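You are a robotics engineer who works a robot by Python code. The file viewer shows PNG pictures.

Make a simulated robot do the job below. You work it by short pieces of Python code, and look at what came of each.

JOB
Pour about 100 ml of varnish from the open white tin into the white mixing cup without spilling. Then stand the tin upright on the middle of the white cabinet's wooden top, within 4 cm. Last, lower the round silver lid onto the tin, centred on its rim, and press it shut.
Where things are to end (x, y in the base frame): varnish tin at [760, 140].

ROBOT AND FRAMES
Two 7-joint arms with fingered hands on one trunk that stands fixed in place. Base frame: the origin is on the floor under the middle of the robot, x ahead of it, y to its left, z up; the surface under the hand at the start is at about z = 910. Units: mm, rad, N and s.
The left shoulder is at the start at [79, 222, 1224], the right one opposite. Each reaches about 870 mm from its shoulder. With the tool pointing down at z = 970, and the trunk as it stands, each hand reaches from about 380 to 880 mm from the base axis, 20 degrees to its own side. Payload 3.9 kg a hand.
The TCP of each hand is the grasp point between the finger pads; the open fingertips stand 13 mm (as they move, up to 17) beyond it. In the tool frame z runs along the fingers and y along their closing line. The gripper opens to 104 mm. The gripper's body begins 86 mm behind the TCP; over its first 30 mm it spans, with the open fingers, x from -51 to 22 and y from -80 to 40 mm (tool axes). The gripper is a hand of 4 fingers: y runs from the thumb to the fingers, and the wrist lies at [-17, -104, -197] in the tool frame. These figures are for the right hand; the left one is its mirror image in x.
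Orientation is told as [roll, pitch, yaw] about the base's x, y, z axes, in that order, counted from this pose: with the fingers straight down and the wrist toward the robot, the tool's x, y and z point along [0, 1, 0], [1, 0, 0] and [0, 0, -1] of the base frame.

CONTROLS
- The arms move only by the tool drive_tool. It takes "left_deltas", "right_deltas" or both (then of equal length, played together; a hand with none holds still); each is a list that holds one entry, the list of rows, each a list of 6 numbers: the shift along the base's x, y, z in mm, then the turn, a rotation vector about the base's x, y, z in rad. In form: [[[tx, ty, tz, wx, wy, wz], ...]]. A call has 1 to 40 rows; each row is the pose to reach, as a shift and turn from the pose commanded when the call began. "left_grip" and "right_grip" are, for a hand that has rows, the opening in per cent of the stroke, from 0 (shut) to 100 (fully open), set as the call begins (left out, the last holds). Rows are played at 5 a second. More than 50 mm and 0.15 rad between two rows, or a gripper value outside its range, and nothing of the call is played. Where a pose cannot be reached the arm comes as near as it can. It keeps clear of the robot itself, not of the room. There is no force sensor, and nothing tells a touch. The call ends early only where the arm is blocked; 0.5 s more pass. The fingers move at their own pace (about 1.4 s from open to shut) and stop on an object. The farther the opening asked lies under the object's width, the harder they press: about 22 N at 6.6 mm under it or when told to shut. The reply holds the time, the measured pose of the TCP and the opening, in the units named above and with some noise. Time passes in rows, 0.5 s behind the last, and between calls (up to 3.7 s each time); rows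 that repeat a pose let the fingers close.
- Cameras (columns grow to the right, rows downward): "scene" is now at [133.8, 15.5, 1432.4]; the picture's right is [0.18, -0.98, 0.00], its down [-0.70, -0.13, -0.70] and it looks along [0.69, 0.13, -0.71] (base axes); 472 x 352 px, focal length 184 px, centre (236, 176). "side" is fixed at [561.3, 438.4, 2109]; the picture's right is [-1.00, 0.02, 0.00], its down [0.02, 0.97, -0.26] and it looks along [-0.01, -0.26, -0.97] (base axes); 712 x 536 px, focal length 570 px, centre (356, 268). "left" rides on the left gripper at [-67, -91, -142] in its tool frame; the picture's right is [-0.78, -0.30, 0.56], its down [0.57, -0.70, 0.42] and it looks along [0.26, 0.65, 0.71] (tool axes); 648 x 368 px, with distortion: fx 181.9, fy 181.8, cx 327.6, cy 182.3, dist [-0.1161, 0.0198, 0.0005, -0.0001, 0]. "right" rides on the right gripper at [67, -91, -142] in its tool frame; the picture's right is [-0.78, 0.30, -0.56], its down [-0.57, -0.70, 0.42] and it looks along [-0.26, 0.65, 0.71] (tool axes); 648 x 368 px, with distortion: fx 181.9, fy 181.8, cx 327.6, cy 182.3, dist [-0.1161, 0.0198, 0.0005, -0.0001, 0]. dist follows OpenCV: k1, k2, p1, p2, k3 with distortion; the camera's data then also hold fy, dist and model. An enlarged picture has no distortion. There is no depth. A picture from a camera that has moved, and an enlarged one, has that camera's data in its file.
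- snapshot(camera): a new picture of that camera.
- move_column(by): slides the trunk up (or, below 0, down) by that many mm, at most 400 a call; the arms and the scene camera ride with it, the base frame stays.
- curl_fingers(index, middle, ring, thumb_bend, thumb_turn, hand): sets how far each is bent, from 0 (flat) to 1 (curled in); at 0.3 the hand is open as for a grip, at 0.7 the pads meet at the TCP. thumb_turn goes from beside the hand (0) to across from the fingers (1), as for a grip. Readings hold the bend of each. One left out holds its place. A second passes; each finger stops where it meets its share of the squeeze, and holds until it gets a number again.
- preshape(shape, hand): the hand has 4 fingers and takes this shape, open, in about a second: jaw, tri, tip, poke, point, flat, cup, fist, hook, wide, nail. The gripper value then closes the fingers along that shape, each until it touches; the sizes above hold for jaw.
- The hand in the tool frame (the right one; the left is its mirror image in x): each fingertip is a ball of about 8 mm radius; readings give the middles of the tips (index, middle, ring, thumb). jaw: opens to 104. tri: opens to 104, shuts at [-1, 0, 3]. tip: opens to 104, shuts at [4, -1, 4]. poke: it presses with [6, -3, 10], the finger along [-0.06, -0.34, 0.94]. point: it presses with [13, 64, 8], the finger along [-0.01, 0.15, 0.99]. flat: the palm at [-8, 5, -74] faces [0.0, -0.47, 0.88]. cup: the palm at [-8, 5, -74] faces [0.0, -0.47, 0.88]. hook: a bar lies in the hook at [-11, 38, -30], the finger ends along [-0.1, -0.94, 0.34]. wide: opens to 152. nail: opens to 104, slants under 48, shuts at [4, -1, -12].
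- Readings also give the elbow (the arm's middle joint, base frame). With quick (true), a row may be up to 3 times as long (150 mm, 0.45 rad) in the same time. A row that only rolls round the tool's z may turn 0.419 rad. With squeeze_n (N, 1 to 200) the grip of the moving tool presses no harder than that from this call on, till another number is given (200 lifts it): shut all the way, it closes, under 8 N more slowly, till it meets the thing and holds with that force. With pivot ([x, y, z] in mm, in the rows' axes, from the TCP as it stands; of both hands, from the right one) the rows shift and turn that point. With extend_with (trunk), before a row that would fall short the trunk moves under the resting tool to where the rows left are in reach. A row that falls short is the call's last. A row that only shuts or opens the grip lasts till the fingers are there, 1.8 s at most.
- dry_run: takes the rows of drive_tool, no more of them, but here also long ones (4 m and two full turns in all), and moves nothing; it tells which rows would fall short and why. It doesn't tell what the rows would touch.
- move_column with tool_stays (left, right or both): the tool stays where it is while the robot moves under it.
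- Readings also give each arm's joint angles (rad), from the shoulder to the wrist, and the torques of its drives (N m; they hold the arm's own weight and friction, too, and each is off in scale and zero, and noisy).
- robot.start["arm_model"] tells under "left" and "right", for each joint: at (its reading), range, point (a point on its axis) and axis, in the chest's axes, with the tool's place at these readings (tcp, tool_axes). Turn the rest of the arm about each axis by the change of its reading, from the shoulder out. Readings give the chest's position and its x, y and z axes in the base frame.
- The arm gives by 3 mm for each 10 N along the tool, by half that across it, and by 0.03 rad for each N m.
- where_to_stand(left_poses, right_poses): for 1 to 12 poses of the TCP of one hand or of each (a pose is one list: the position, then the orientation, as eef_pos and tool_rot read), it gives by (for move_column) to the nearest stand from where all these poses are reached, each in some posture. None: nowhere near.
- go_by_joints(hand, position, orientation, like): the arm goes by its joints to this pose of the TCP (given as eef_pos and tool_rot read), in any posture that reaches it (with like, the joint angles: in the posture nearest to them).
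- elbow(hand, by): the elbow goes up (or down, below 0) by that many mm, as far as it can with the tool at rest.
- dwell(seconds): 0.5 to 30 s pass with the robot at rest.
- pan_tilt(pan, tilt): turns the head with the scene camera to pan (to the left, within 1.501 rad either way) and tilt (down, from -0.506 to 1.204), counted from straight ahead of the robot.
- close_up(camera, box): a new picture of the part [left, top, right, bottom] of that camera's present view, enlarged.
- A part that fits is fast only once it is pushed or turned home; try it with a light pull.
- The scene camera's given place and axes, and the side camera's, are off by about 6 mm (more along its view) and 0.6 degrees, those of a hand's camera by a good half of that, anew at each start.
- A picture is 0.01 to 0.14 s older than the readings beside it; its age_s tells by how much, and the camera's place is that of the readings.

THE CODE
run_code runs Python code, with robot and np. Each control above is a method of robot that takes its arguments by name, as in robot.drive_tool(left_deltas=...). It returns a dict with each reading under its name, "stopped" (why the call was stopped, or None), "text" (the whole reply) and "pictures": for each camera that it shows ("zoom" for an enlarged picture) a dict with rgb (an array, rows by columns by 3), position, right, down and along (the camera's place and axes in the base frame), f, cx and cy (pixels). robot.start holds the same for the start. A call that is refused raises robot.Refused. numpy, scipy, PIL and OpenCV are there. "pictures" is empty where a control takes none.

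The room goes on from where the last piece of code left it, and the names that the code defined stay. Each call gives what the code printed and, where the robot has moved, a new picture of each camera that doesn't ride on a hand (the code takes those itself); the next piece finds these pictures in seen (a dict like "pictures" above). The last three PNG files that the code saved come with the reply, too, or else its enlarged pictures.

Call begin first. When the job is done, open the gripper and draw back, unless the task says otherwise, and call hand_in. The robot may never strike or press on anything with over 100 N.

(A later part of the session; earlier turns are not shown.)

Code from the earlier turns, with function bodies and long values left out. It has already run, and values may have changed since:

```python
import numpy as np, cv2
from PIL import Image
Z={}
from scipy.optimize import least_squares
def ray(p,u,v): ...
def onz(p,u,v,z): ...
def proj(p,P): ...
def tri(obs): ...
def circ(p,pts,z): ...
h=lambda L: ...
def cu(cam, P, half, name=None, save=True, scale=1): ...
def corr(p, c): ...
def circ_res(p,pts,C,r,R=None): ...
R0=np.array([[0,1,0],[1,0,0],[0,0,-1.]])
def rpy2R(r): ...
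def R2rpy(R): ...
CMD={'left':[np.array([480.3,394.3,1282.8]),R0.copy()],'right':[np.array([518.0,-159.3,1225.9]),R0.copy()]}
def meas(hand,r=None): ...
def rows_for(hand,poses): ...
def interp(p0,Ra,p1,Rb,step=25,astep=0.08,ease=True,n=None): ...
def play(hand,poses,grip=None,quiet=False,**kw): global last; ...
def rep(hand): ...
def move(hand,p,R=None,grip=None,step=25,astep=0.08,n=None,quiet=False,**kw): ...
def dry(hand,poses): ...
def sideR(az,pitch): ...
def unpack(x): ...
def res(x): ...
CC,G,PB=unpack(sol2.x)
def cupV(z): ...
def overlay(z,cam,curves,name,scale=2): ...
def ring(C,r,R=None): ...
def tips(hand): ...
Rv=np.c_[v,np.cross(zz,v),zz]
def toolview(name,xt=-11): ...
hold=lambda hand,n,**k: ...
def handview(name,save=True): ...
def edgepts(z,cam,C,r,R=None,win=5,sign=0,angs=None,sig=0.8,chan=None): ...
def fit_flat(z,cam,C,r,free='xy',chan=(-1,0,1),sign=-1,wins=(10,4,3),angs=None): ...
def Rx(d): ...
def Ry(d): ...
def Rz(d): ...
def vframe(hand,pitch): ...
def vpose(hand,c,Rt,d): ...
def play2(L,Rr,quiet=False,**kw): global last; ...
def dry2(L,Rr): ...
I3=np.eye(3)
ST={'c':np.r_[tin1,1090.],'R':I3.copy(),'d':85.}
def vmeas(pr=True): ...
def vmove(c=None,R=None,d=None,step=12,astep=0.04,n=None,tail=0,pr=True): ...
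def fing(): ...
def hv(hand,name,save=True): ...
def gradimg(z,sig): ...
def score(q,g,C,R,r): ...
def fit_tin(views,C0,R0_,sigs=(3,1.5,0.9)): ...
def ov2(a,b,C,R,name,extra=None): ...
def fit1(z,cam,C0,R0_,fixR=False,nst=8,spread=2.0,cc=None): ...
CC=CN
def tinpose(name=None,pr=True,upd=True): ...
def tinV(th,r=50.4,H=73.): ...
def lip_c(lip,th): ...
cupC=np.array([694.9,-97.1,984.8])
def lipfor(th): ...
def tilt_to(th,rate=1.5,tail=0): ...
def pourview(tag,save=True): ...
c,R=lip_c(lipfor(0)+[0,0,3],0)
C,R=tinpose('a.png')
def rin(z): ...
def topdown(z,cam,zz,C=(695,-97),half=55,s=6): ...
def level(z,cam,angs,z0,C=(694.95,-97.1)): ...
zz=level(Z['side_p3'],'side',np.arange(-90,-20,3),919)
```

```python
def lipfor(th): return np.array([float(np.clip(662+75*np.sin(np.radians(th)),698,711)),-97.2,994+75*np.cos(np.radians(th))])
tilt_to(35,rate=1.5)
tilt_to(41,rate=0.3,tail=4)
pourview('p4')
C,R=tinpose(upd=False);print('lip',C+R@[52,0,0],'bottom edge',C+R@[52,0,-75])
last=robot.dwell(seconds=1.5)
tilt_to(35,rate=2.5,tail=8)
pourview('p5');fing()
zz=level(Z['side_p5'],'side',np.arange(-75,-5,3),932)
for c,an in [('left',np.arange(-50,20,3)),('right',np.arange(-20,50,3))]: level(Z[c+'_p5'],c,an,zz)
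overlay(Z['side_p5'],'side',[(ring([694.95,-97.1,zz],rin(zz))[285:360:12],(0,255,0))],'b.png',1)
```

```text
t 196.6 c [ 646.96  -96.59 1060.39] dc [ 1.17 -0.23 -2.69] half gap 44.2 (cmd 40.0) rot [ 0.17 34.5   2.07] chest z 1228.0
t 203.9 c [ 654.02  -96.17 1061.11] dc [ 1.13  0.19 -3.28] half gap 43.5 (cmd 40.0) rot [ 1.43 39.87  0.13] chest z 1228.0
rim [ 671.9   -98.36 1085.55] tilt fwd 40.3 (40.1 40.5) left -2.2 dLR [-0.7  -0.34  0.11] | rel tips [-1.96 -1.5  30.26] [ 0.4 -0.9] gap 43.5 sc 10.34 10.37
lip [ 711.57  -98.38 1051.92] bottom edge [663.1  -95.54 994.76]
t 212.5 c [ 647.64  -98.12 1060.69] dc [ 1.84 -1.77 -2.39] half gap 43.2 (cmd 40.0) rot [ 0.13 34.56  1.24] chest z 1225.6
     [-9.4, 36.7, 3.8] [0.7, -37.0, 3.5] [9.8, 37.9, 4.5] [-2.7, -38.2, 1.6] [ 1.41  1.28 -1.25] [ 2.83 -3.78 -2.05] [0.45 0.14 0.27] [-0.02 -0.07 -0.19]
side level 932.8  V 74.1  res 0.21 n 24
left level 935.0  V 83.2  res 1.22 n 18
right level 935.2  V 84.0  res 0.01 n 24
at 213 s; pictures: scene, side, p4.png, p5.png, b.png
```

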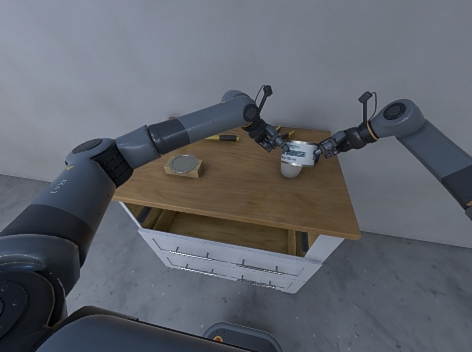

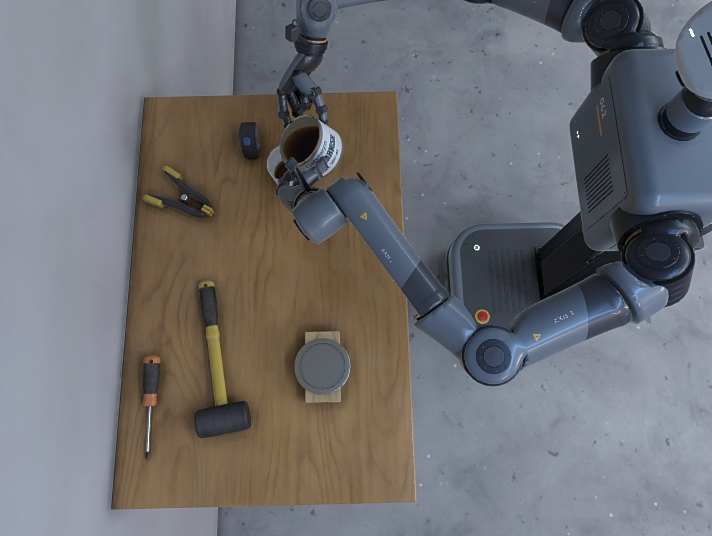

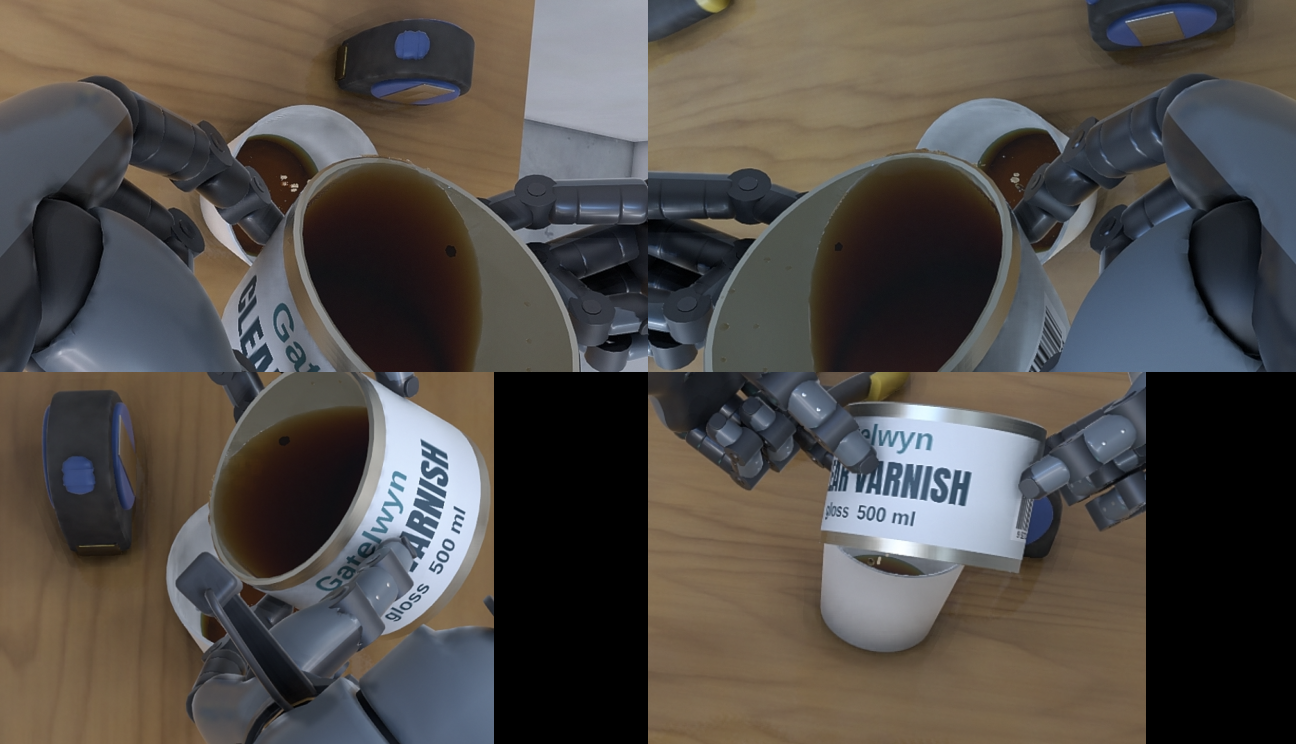

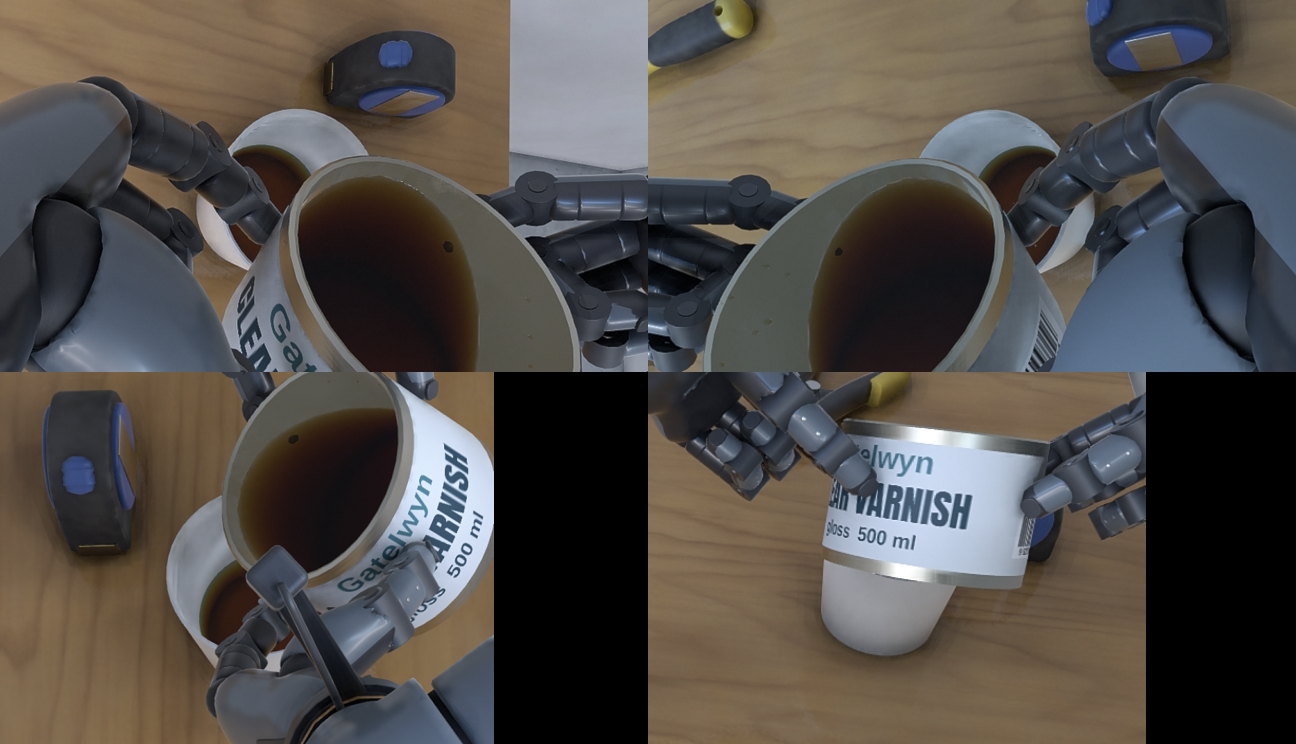

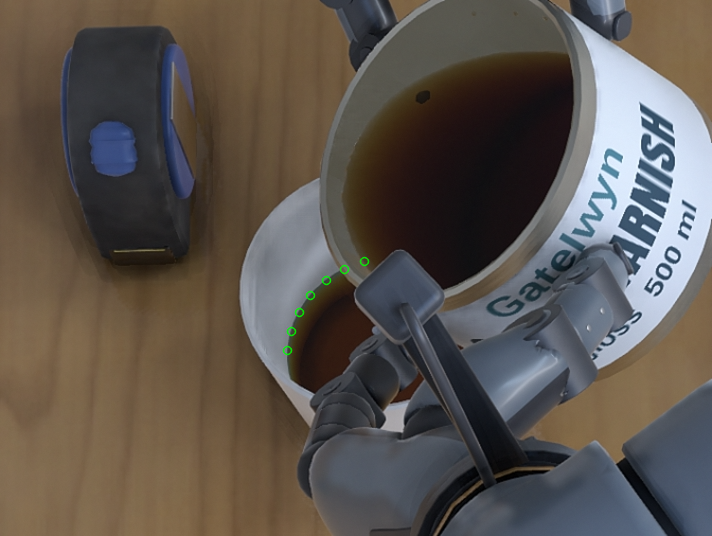

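```python
tilt_to(40,rate=1.5)
tilt_to(43.6,rate=0.3,tail=4)
pourview('p6')
C,R=tinpose(upd=False);print('lip',C+R@[52,0,0],'bottom edge',C+R@[52,0,-75])
last=robot.dwell(seconds=1.5)
tilt_to(28,rate=2.5,tail=10)
pourview('p7');fing()
zz=level(Z['side_p7'],'side',np.arange(-85,-5,3),938)
overlay(Z['side_p7'],'side',[(ring([694.95,-97.1,zz],rin(zz))[275:358:12],(0,255,0))],'b.png',1)
```

```text
t 213.8 c [ 653.07  -96.42 1061.53] dc [ 1.19 -0.06 -2.7 ] half gap 44.1 (cmd 40.0) rot [-0.42 39.12 -0.69] chest z 1225.6
t 218.9 c [ 655.39  -96.79 1062.73] dc [ 1.8  -0.43 -2.  ] half gap 43.6 (cmd 40.0) rot [ 1.12 42.21  0.57] chest z 1225.6
rim [ 673.21  -97.9  1084.18] tilt fwd 42.6 (42.5 42.8) left -1.2 dLR [-1.77 -0.14 -1.09] | rel tips [-1.22 -0.7  27.87] [ 0.42 -0.39] gap 43.6 sc 10.41 10.41
lip [ 711.46  -97.93 1048.95] bottom edge [660.66 -96.36 993.8 ]
t 229.0 c [ 639.6   -97.91 1057.93] dc [ 1.32 -1.55 -2.66] half gap 44.1 (cmd 40.0) rot [ 0.73 26.85  0.2 ] chest z 1225.6
     [-9.4, 36.7, 3.8] [0.7, -37.0, 3.5] [9.8, 35.5, 3.5] [-3.9, -37.7, 1.8] [ 1.6   2.48 -1.26] [ 2.36 -3.98 -2.84] [0.4  0.15 0.44] [-0.33 -0.02 -0.42]
side level 938.9  V 100.2  res 0.25 n 27
at 229 s; pictures: scene, side, p6.png, p7.png, b.png
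```

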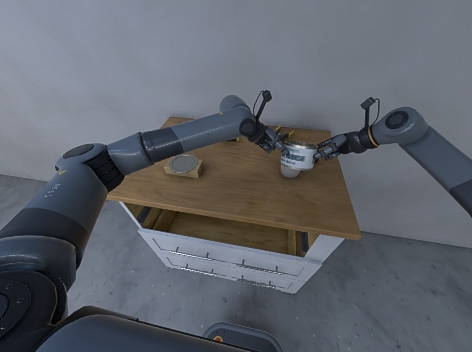

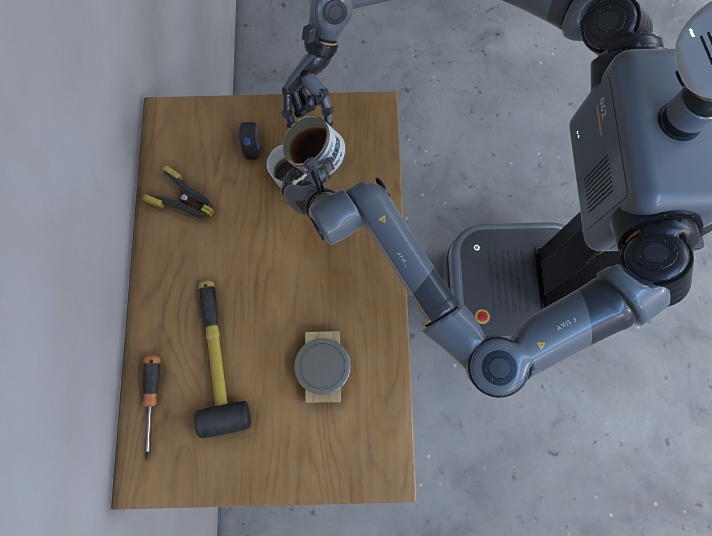

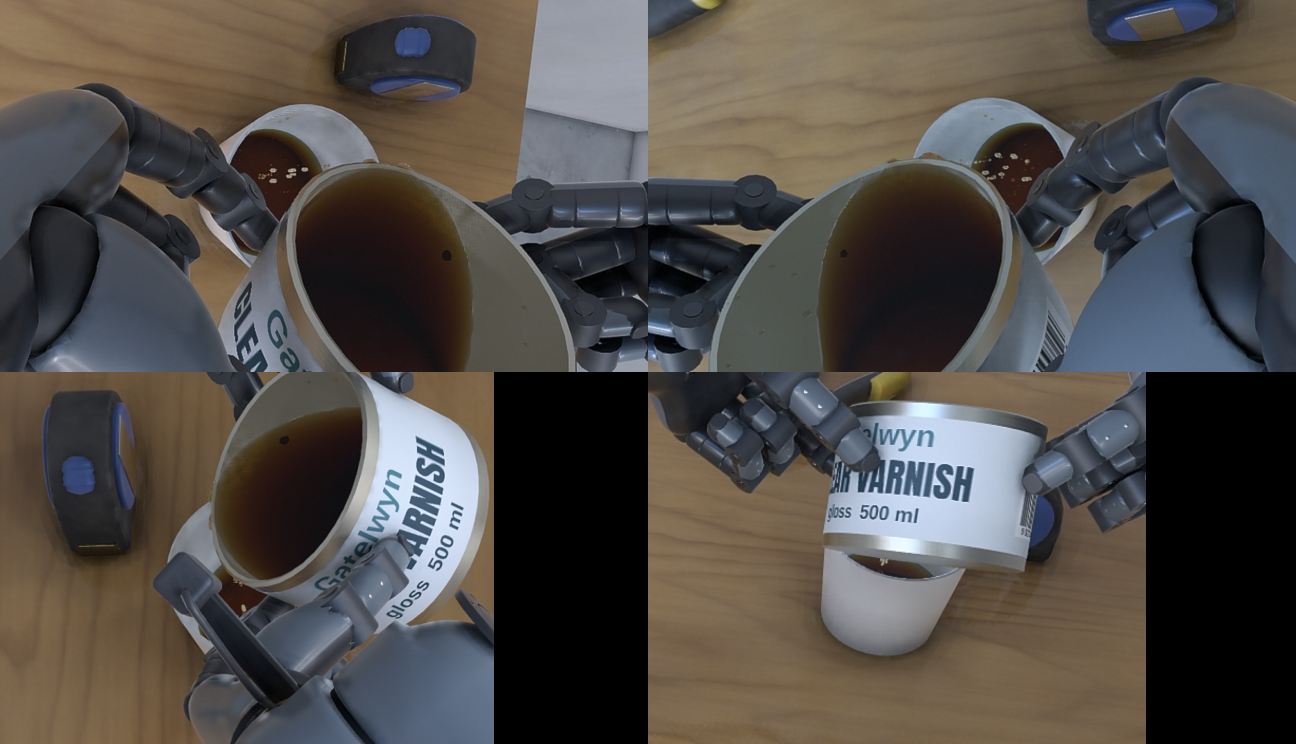

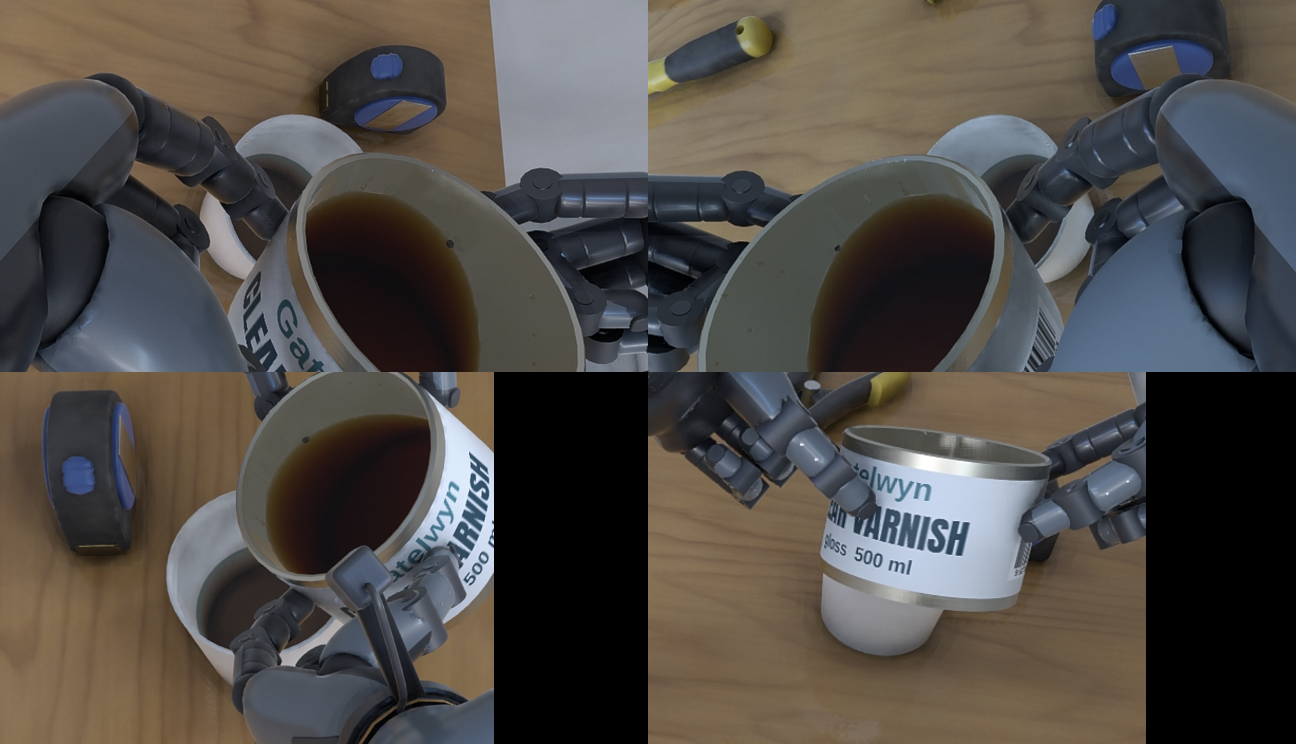

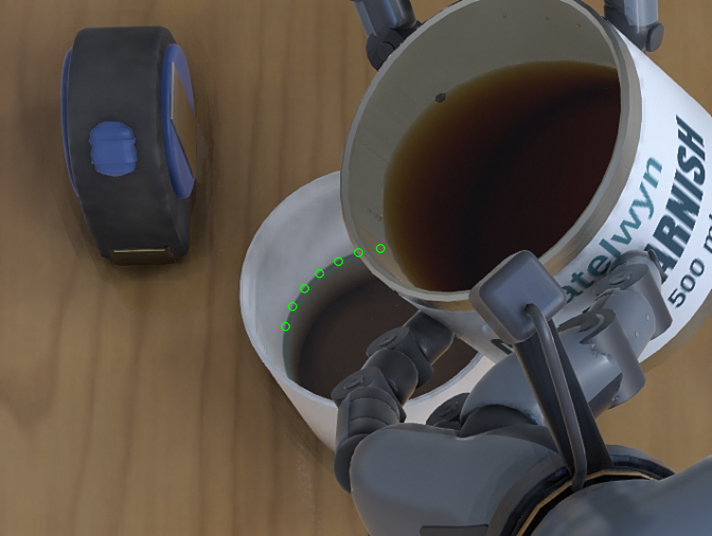

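```python
tilt_to(0,rate=2.0,tail=2)
last=robot.dwell(seconds=4)
vmove([585,-80,1046],step=8,tail=2);fing();tinpose()
zs=cu('side',cupC-[0,0,25],48,'side_cup5')
print(fit_flat(zs,'side',cupC,44.9,'xy',wins=(5,3)))
zz=level(zs,'side',np.arange(-140,-10,3),938)
```

```text
t 234.5 c [ 645.97  -97.05 1038.75] dc [ 0.87 -0.69 -2.55] half gap 42.9 (cmd 40.0) rot [ 1.77 -1.32 -0.4 ] chest z 1229.8
t 241.3 c [ 585.85  -80.28 1044.97] dc [ 0.85 -0.28 -1.03] half gap 43.6 (cmd 40.0) rot [ 0.81 -0.6   0.77] chest z 1227.8
     [-10.6, 35.9, 4.2] [-0.2, -38.1, 3.2] [9.8, 35.5, 3.5] [-2.6, -38.8, 2.2] [ 0.95  3.92 -0.49] [ 2.6  -2.73 -1.28] [0.01 0.29 0.33] [-0.11  0.09 -0.46]
rim [ 585.32  -81.56 1071.98] tilt fwd -0.5 (-0.6 -0.3) left -1.7 dLR [-0.33  0.2  -0.55] | rel tips [-0.26 -0.89 27.03] [ 0.12 -0.92] gap 43.6 sc 10.52 11.49
(array([694.98, -97.14, 984.8 ]), np.float64(44.9), 0.22085259535821739, 72)
side level 939.1  V 100.8  res 0.26 n 44
at 241 s; pictures: scene, side, side_cup5.png
```

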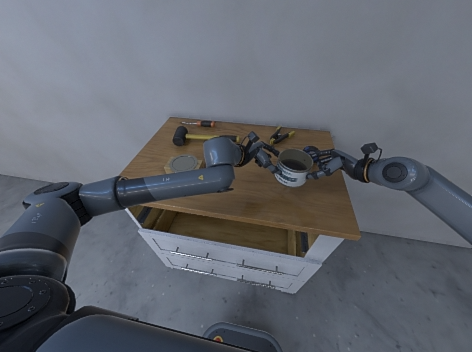

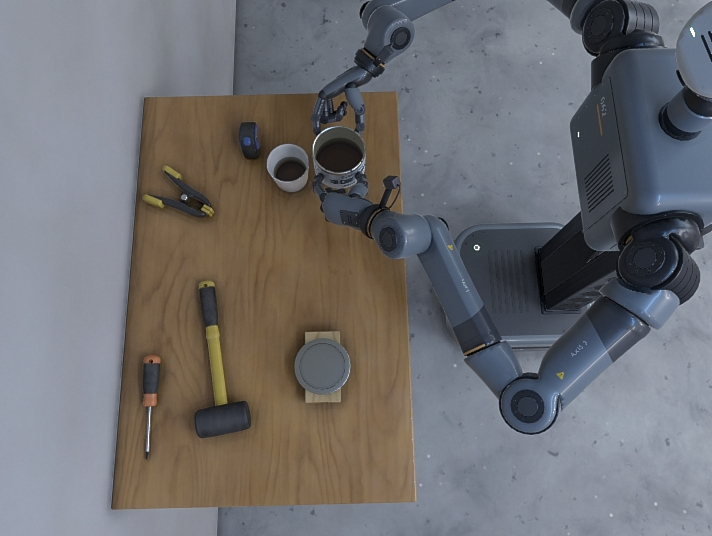

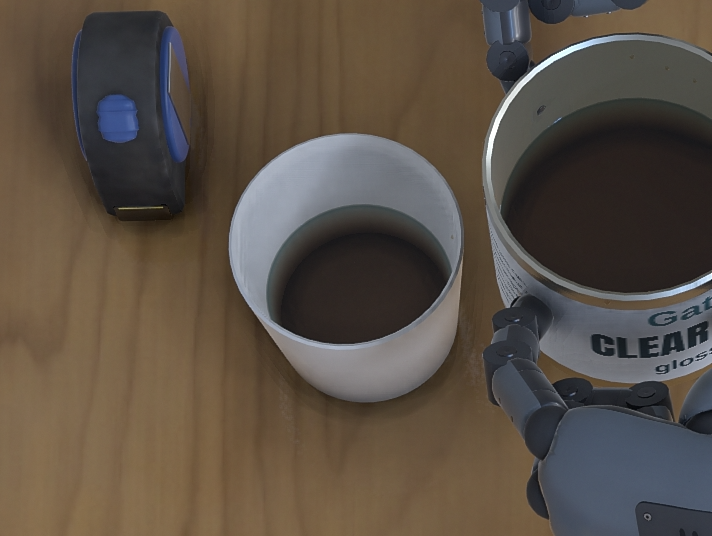

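```python
vmove([640,70,1046],step=11)
vmove([759.5,141,1030],step=11,tail=1);fing()
vmove([759.5,141,976],step=8,tail=2);fing();C,R=tinpose()
cu('scene',[720,-20,990],32,'scene_f0',scale=2)
cu('left',[720,-40,990],55,'left_f0',scale=2)
print(last['left_elbow'],last['right_elbow'])
```

```text
t 246.0 c [ 641.45   69.39 1044.68] dc [ 1.45 -0.61 -1.32] half gap 43.1 (cmd 40.0) rot [ 0.99 -0.5   0.11] chest z 1227.6
t 250.7 c [ 760.33  140.25 1027.74] dc [ 0.83 -0.75 -2.26] half gap 43.6 (cmd 40.0) rot [ 1.42 -0.81  0.55] chest z 1223.4
     [-9.9, 36.1, 5.4] [1.1, -36.9, 2.9] [10.1, 35.5, 4.3] [-3.1, -38.7, 2.8] [ 0.55  3.22 -0.09] [ 2.4  -3.73 -2.48] [0.2  0.08 0.2 ] [-0.17  0.1  -0.11]
t 253.8 c [760.49 140.32 973.89] dc [ 0.99 -0.68 -2.11] half gap 43.4 (cmd 40.0) rot [ 1.82 -1.23 -1.  ] chest z 1228.9
     [-10.6, 36.9, 4.3] [1.1, -36.9, 2.9] [9.9, 35.8, 4.0] [-3.7, -38.5, 2.1] [ 1.45  2.72 -0.19] [ 1.2  -2.73 -2.58] [0.2  0.08 0.2 ] [-0.05  0.09 -0.24]
rim [ 758.31  139.02 1000.74] tilt fwd -1.2 (-1.5 -1.0) left -2.5 dLR [-0.77  1.16 -0.7 ] | rel tips [-1.59 -0.48 26.92] [ 0.05 -0.66] gap 43.4 sc 10.86 12.05
[304.1, 392.6, 1159.6] [351.3, -226.7, 1113.8]
at 254 s; pictures: scene, side, scene_f0.png, left_f0.png
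```

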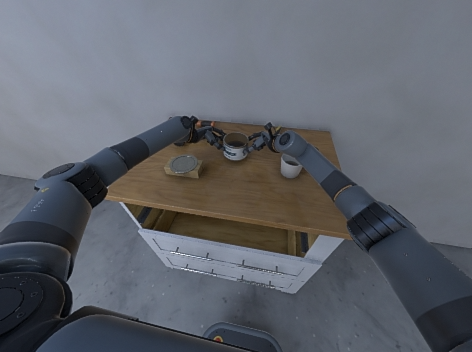

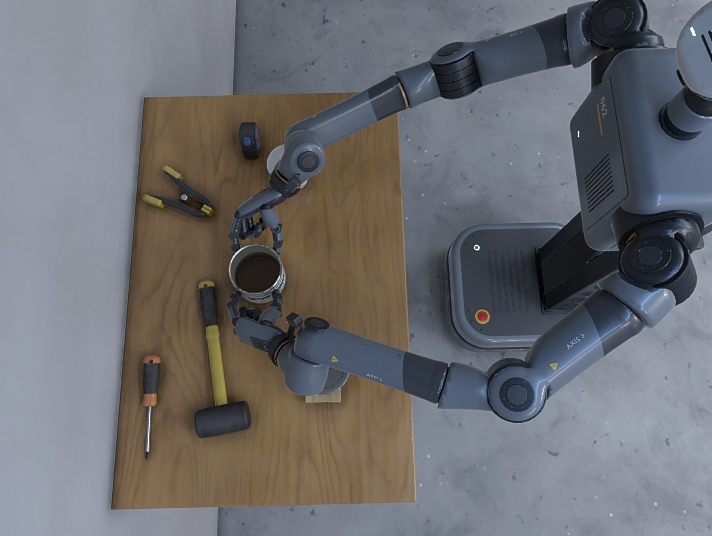

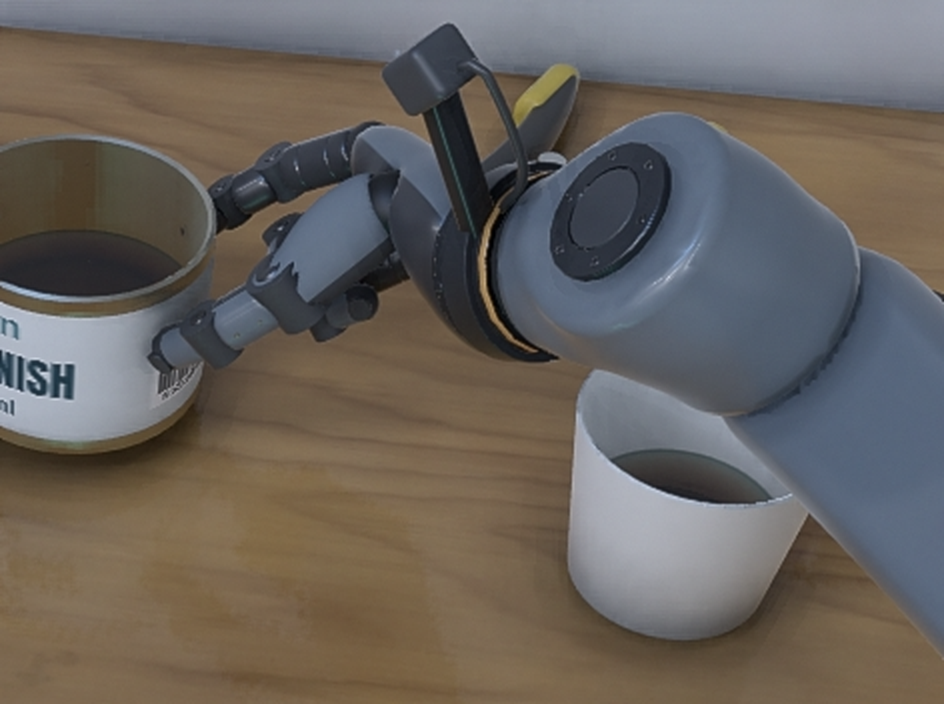

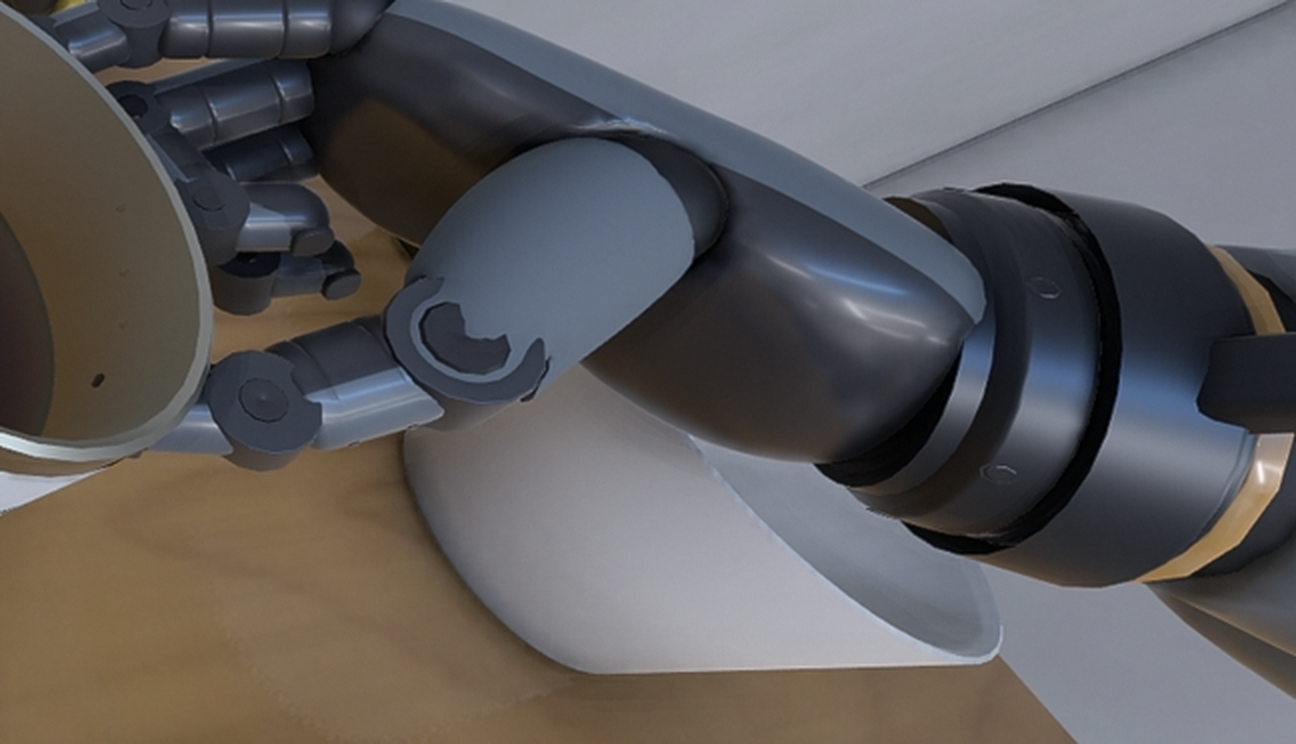

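```python
Rl=Rx(-2.2)@Ry(1.1)
vmove([759.5,141,966],Rl,step=4,tail=1);C,R=tinpose()
vmove([759.5,141,966-(C[2]-985)-1.5],step=2,tail=3);fing();C,R=tinpose()
vmove(d=44,n=4,tail=1);vmove(d=53,n=5,tail=1);fing()
vmove(ST['c']+[0,0,30],d=62,step=8)
vmove([700,141,1110],I3,d=120,step=20)
zs=cu('side',[760,140,960],48,'side_t3')
T3=fit_flat(zs,'side',[760,140,984],52.85,'xyr');print(T3)
tin2=T3[0][:2]
```

```text
t 255.3 c [761.31 140.03 963.43] dc [ 1.81 -0.97 -2.57] half gap 44.6 (cmd 40.0) rot [-0.84 -0.46 -0.07] chest z 1228.9
rim [760.03 139.82 990.76] tilt fwd -0.3 (-0.4 -0.1) left -0.9 dLR [-0.51  0.51 -0.2 ] | rel tips [-1.06 -0.6  27.34] [ 0.18 -1.69] gap 44.6 sc 11.02 12.92
t 257.6 c [760.96 140.18 957.3 ] dc [ 1.46 -0.82 -1.43] half gap 43.9 (cmd 40.0) rot [ 0.29 -0.27  1.79] chest z 1228.5
     [-9.7, 35.5, 3.8] [-0.1, -38.1, 2.8] [9.8, 36.5, 3.0] [-3.7, -38.4, 3.7] [1.1  3.15 0.42] [ 3.44 -3.6  -2.08] [ 0.25 -0.01  0.1 ] [-0.   -0.12 -0.02]
rim [759.29 140.01 984.37] tilt fwd -0.2 (-0.5 0.1) left -0.0 dLR [-0.62 -1.85 -0.6 ] | rel tips [-1.55  0.02 27.08] [0.06 0.26] gap 43.9 sc 11.19 12.70
t 259.1 c [759.68 139.99 956.9 ] dc [ 0.18 -1.01 -1.83] half gap 45.1 (cmd 44.0) rot [-1.27 -0.6   1.05] chest z 1228.5
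t 260.4 c [759.65 142.04 957.36] dc [ 0.15  1.04 -1.38] half gap 52.1 (cmd 53.0) rot [-0.63  1.24  1.64] chest z 1228.5
     [-9.7, 35.5, 3.8] [0.1, -37.5, 2.9] [10.3, 36.3, 4.9] [0.5, -36.5, 3.2] [-0.6   0.15  0.32] [ 1.04  1.19 -3.07] [ 0.03 -0.09 -0.11] [ 0.01 -0.01 -0.02]
t 262.1 c [759.54 140.85 988.1 ] dc [ 0.04 -0.15 -0.64] half gap 61.6 (cmd 62.0) rot [-1.41  1.19  0.91] chest z 1228.5
t 264.6 c [ 700.14  141.07 1109.67] dc [ 0.14  0.07 -0.33] half gap 119.3 (cmd 120.0) rot [0.1  0.4  0.81] chest z 1227.7
(array([758.12, 138.55, 984.  ]), np.float64(52.79974949759192), 0.248396841014857, 70)
at 265 s; pictures: scene, side, side_t3.png
```

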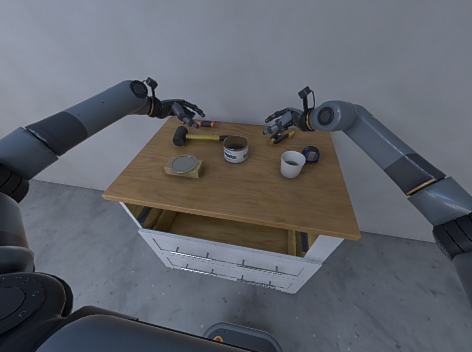

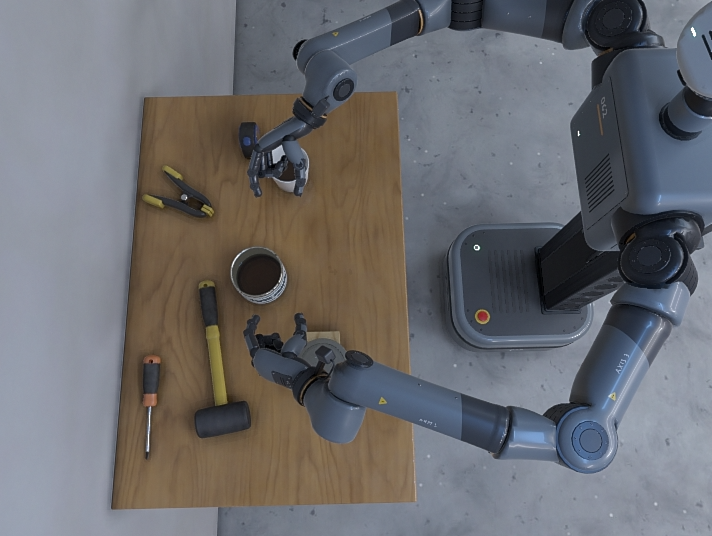

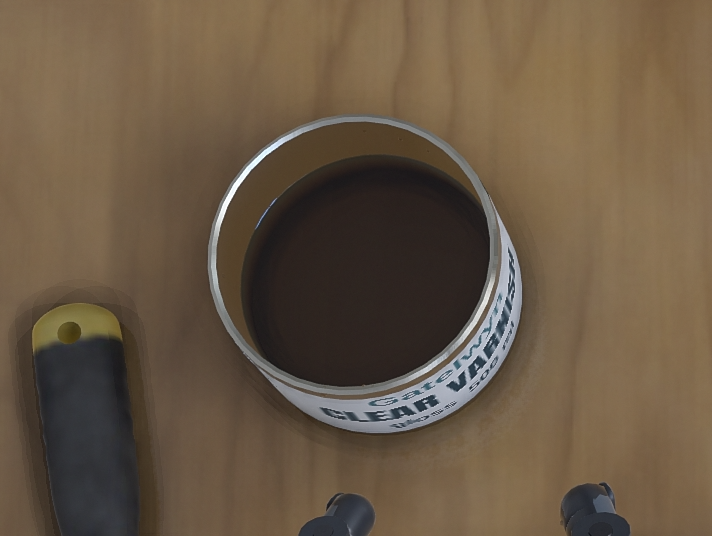

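```python
lv=fit_flat(Z['side_t3'],'side',np.r_[tin2,939.5],50.4,'z',chan=(1,1,1),sign=1,wins=(5,3),angs=np.arange(260,340,3));print(lv,'drop ml',(951.84-lv[0][2])*np.pi*50.4**2/1000)
move('right',[560,-230,1130],R0,step=25,astep=0.08)
move('left',[600,300,1180],Rv,step=25,astep=0.08)
pw=np.array([600,250,1180.]);v=pw-np.array(Z['side_tin']['position']);v/=np.linalg.norm(v)
a=np.radians(-40);zz=np.array([np.cos(a),np.sin(a),0]);zz-=v*(zz@v);zz/=np.linalg.norm(zz)
Rv2=np.c_[v,np.cross(zz,v),zz]
move('left',pw,Rv2)
last=robot.preshape(shape='wide',hand='left')
hold('left',5,grip=76,quiet=True);print('wide',last['left_fingertips'],last['left_bend'])
for b,tb in [(0.2,0.2),(0.25,0.25),(0.3,0.3),(0.35,0.35),(0.4,0.4),(0.25,0.3)]:
    last=robot.curl_fingers(index=0.08,middle=b,ring=b+0.05,thumb_bend=tb,thumb_turn=1.0,hand='left');print(b,tb,last['left_fingertips'],last['left_bend'])
toolview('a.png',xt=5)
```

```text
(array([758.12, 138.55, 938.64]), np.float64(50.4), 0.27661562769023373, 27) drop ml 105.32315577992591
right t 268.7 pos [ 560.2 -230.4 1128.3] err [ 0.2 -0.4 -1.7] roterr(deg) [-0.11 -0.23 -0.06] open 57.6 q [ 1.06  1.47 -0.73  1.88 -1.82  1.29 -2.44] elbow [213.9, -478.9, 1270.7]
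left t 273.2 pos [ 600.5  299.2 1181.1] err [ 0.5 -0.8  1.1] roterr(deg) [ 0.24  0.14 -0.05] open 57.3 q [-0.13  1.54  0.01  2.18  2.52  0.34  0.85] elbow [84.4, 512.9, 1213.7]
left t 276.1 pos [ 601.3  248.7 1180.6] err [ 1.3 -1.3  0.6] roterr(deg) [-0.2   0.12 -0.09] open 57.3 q [ 1.15  1.74 -1.31  2.37  2.86  0.91  0.64] elbow [150.6, 495.8, 1302.5]
wide [[-12.5, 63.9, -0.1], [11.2, 66.3, -0.4], [34.9, 66.1, -4.1], [-0.4, -65.8, -1.8]] [0.28, 0.27, 0.26, 0.15, 0.97]
0.2 0.2 [[-15.4, 87.9, -14.3], [10.7, 76.4, 0.9], [35.2, 66.2, -2.3], [-0.1, -68.0, -2.3]] [0.07, 0.2, 0.25, 0.16, 0.97]
0.25 0.25 [[-15.4, 87.9, -14.3], [11.6, 68.4, 2.2], [35.0, 60.4, 0.0], [-0.7, -64.6, 0.3]] [0.06, 0.25, 0.3, 0.23, 0.97]
0.3 0.3 [[-15.4, 87.9, -14.3], [11.2, 59.7, 3.9], [33.8, 52.4, 0.9], [-1.6, -59.5, 2.1]] [0.06, 0.3, 0.35, 0.36, 0.97]
0.35 0.35 [[-15.4, 87.9, -14.3], [11.5, 52.4, 3.3], [34.2, 46.5, -0.3], [-0.3, -55.0, 3.5]] [0.06, 0.35, 0.4, 0.35, 0.98]
0.4 0.4 [[-15.4, 87.9, -14.3], [11.4, 47.3, 4.6], [32.6, 41.2, 0.7], [0.5, -48.2, 2.7]] [0.06, 0.4, 0.45, 0.38, 0.99]
0.25 0.3 [[-15.4, 87.9, -14.3], [10.7, 67.9, 1.8], [34.6, 58.4, 0.1], [0.2, -59.6, 1.4]] [0.06, 0.25, 0.3, 0.31, 0.98]
at 285 s; pictures: scene, side, a.png
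```

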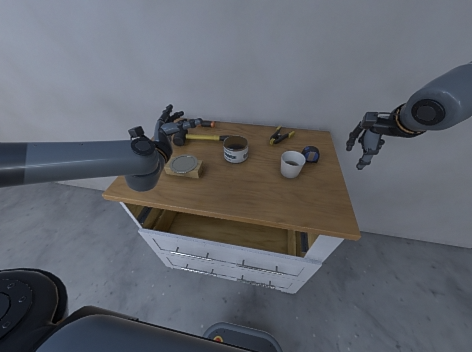

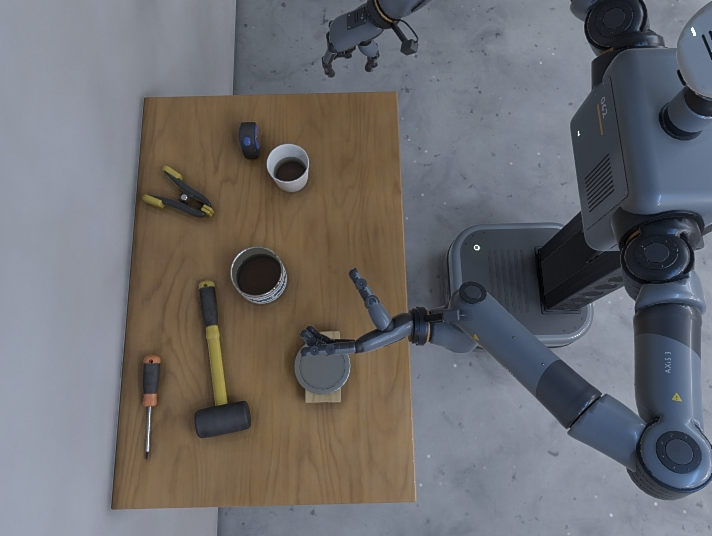

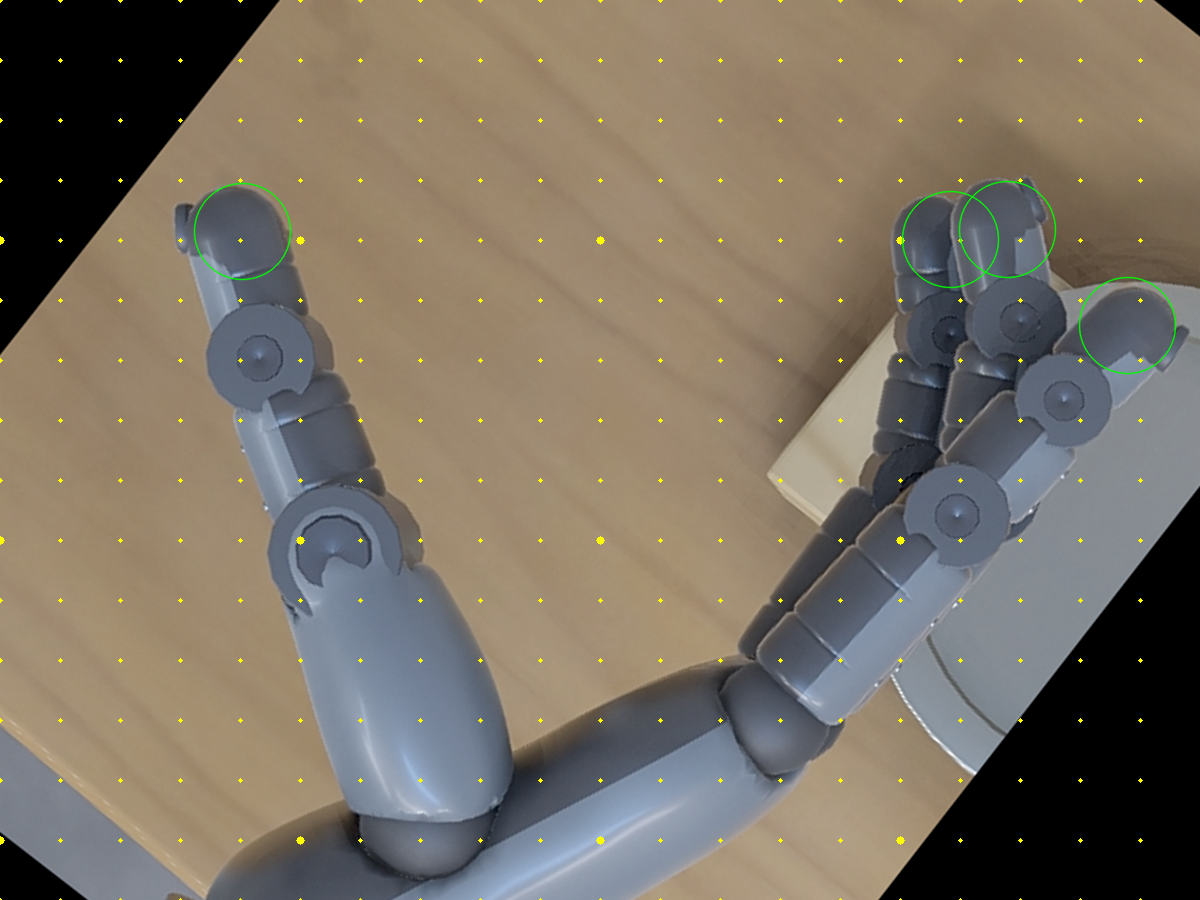

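```python
lidC=np.array([629.7,329.2,950.])
Rlid=Rz(-8)@Ry(-4)@R0
LIDT=np.array([11.5,2,-7.])   # lid middle in the tool frame
plid=lidC-Rlid@LIDT;print(plid)
ps=interp(*CMD['left'],plid+[0,0,170],Rlid,step=25,astep=0.1);dry('left',ps)
ok=play('left',ps)
last=robot.curl_fingers(index=0.05,middle=0.14,ring=0.16,thumb_bend=0.0,thumb_turn=1.0,hand='left');print(last['left_fingertips'],last['left_bend'])
ptin=np.r_[tin2,987]-Rlid@LIDT
dry('left',[(plid,Rlid),(plid+[0,0,90],Rlid),(ptin+[0,0,50],Rlid),(ptin,Rlid)])
```

```text
[626.61 318.02 942.88]
left hand would fall short: row 12, 13, 14, 15, 16, 17, 18, 19, 20, 21, 22, 23, 24, 25, 26, 27, 28, 29, 30 (row 12: joint 3, 5 at its end (1 is at the shoulder); short by 3.0 mm and 0.105 rad; another posture of the arm reaches the last pose; with extend_with the robot looks for a place from which the rows are in reach)
left fingertips at the last pose, as now bent (base frame): [[710.0, 289.0, 1135.0], [695.0, 318.0, 1115.0], [690.0, 343.0, 1118.0], [567.0, 325.0, 1108.0]]
left t 288.2 pos [ 609.4  270.  1158.4] err [-17.21 -48.02  45.52] roterr(deg) [-70.4  -20.37  31.28] open 134.5 q [ 2.38  1.81 -2.56  2.19  2.87  0.39  0.26] elbow [129.6, 484.0, 1354.5]
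[[-16.0, 91.9, -20.4], [11.2, 85.1, -3.0], [37.4, 77.9, -8.1], [-2.9, -77.3, -6.5]] [0.02, 0.15, 0.16, 0.04, 0.95]
left hand would fall short: row 3, 4 (row 3: joint 5 at its end (1 is at the shoulder); short by 80.0 mm and 0.0 rad; another posture of the arm reaches the last pose; with extend_with the robot looks for a place from which the rows are in reach)
left fingertips at the last pose, as now bent (base frame): [[801.0, 142.0, 1058.0], [803.0, 134.0, 1026.0], [792.0, 142.0, 1002.0], [673.0, 37.0, 1021.0]]
at 289 s; pictures: scene, side
```

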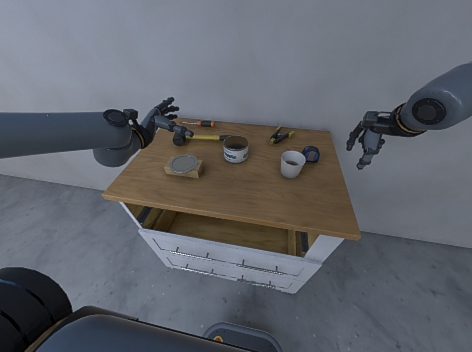

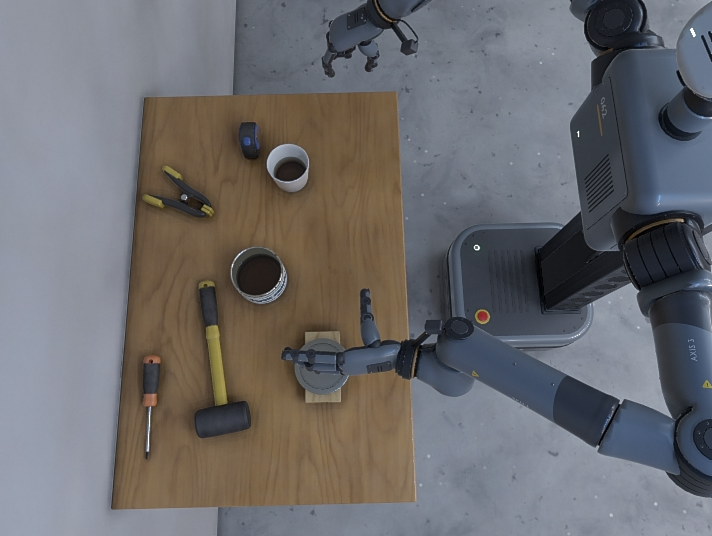

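```python
CMD['left']=list(meas('left'))
move('left',CMD['left'][0]+[-20,40,60])
qs=[0.6,1.3,0.0,1.8,1.5,-1.4,0.7]
p=np.array([590,330,1200.])
last=robot.go_by_joints(hand='left',position=list(map(float,p)),orientation=list(map(float,R2rpy(Rlid))),like=qs)
print(last['text']);CMD['left']=[p,Rlid];rep('left')
dry('left',[(plid+[0,0,90],Rlid),(plid,Rlid),(plid+[0,0,90],Rlid),(ptin+[0,0,50],Rlid),(ptin,Rlid)])
```

```text
left t 289.8 pos [ 608.8  273.7 1162. ] err [ 19.1 -36.5 -56.3] roterr(deg) [ 0.1  -0.42 -0.14] open 154.9 q [ 2.4   1.83 -2.57  2.19  2.88  0.36  0.23] elbow [119.3, 486.5, 1347.6]
t: 293.9
left_eef_pos: [589.2, 330.5, 1199.9]
left_tool_rot: [-0.004, -0.075, -0.14]
left_opening: 154.9
left_shape: fingers
left_bend: [0.02, 0.14, 0.16, 0.04, 0.95]
left_fingertips: [[-16.0, 91.9, -20.4], [11.2, 85.1, -3.2], [37.4, 78.9, -8.3], [-2.8, -77.7, -6.4]]
left_joint angles: [0.707, 1.466, -0.258, 1.981, 1.365, -1.326, 0.531]
left_joint torques: [13.85, 10.62, 9.08, -0.75, -0.77, 0.53, 0.11]
left_elbow: [182.1, 495.7, 1240.0]
right_eef_pos: [560.8, -228.7, 1127.4]
right_tool_rot: [-0.002, -0.002, -0.001]
right_opening: 57.6
right_shape: tip
right_bend: [0.48, 0.93, 0.95, 0.49, 1.0]
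right_fingertips: [[10.3, 36.3, 4.9], [-11.3, -4.4, -46.5], [-29.8, -6.9, -54.2], [-0.4, -38.3, 3.4]]
right_joint angles: [1.044, 1.459, -0.705, 1.876, -1.82, 1.302, -2.443]
right_joint torques: [13.0, 7.48, 9.56, -1.19, 0.34, -0.53, 0.09]
right_elbow: [214.7, -480.5, 1264.9]
trunk travel left (down, up): [-680.0, 260.0]
chest position: [-0.2, 0.2, 1225.2]
chest axes: [[1.0, 0.0, -0.0005], [0.0, 1.0, -0.0001], [0.0005, 0.0001, 1.0]]
head pan, tilt: [0.182, 0.794]
left t 293.9 pos [ 589.2  330.5 1199.9] err [-0.8  0.5 -0.1] roterr(deg) [-0.27 -0.26 -0.04] open 154.9 q [ 0.71  1.47 -0.26  1.98  1.36 -1.33  0.53] elbow [182.1, 495.7, 1240.0]
every row is in reach
left fingertips at the last pose, as now bent (base frame): [[842.0, 99.0, 1006.0], [840.0, 127.0, 990.0], [838.0, 153.0, 993.0], [678.0, 135.0, 981.0]]
at 294 s; pictures: scene, side
```

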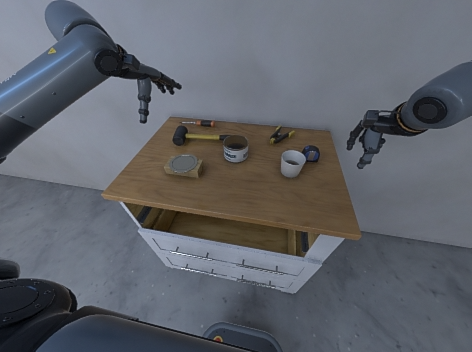

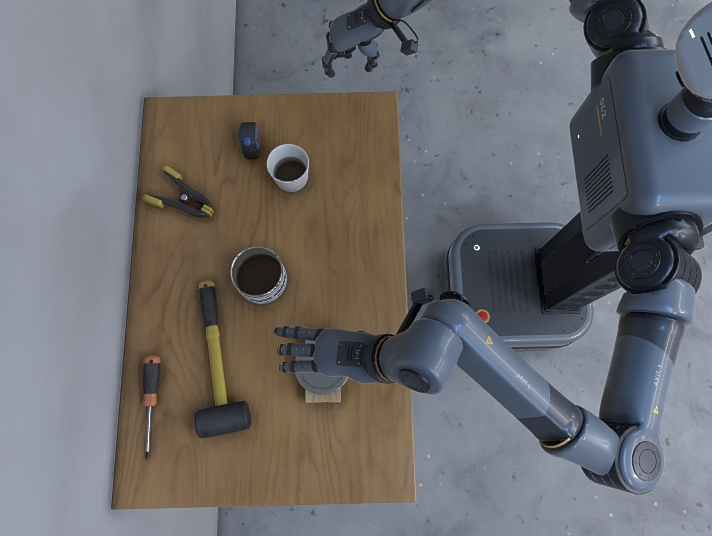

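```python
def gomove(hand,p,R,**k):
    ps=interp(*CMD[hand],np.array(p,float),R,step=k.pop('step',25),astep=k.pop('astep',0.08))
    t=robot.dry_run(**{hand+'_deltas':[rows_for(hand,ps[:40])]})['text']
    if 'every row is in reach' not in t: print(t);return False
    return play(hand,ps,**k)
gomove('right',[610,20,1100],Rx(65)@R0)
gomove('right',[610,50,1000],Rx(65)@R0)
gomove('left',plid+[0,0,45],Rlid)
hold('left',2)
print(tips('left'))
z=robot.snapshot(camera='right')['pictures']['right'];Image.fromarray(z['rgb']).resize((1296,736),Image.LANCZOS).save('a.png')
cu('right',lidC+[0,0,20],45,'right_l0',scale=2)
z=cu('left',lidC,75,'left_l0',scale=2)
```

```text
right t 298.5 pos [ 611.6   20.9 1099. ] err [ 1.6  0.9 -1. ] roterr(deg) [-0.08  0.17  0.23] open 57.6 q [ 0.75  0.88 -0.68  1.66 -1.67  0.52 -2.2 ] elbow [272.9, -408.3, 1108.7]
right t 300.3 pos [611.8  50.  999.3] err [ 1.8  0.  -0.7] roterr(deg) [-0.08  0.17  0.23] open 57.6 q [ 0.66  0.72 -0.79  1.52 -1.67  0.37 -2.38] elbow [265.6, -375.5, 1066.9]
left t 303.1 pos [625.2 317.2 987.7] err [-1.41 -0.82 -0.18] roterr(deg) [-0.25 -0.15 -0.15] open 155.2 q [ 0.46  1.23 -0.51  1.91  0.92 -0.99  0.59] elbow [184.4, 481.9, 1146.2]
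left t 303.6 pos [625.2 317.  987.9] err [-1.41 -1.02  0.02] roterr(deg) [-0.25 -0.15 -0.15] open 155.2 q [ 0.46  1.23 -0.51  1.91  0.92 -0.99  0.59] elbow [184.4, 481.9, 1146.2]
[[ 712.2   288.48 1015.01]
 [ 710.58  316.12  997.25]
 [ 707.81  343.   1001.78]
 [ 547.63  325.29  988.63]]
at 304 s; pictures: scene, side, a.png, right_l0.png, left_l0.png
```

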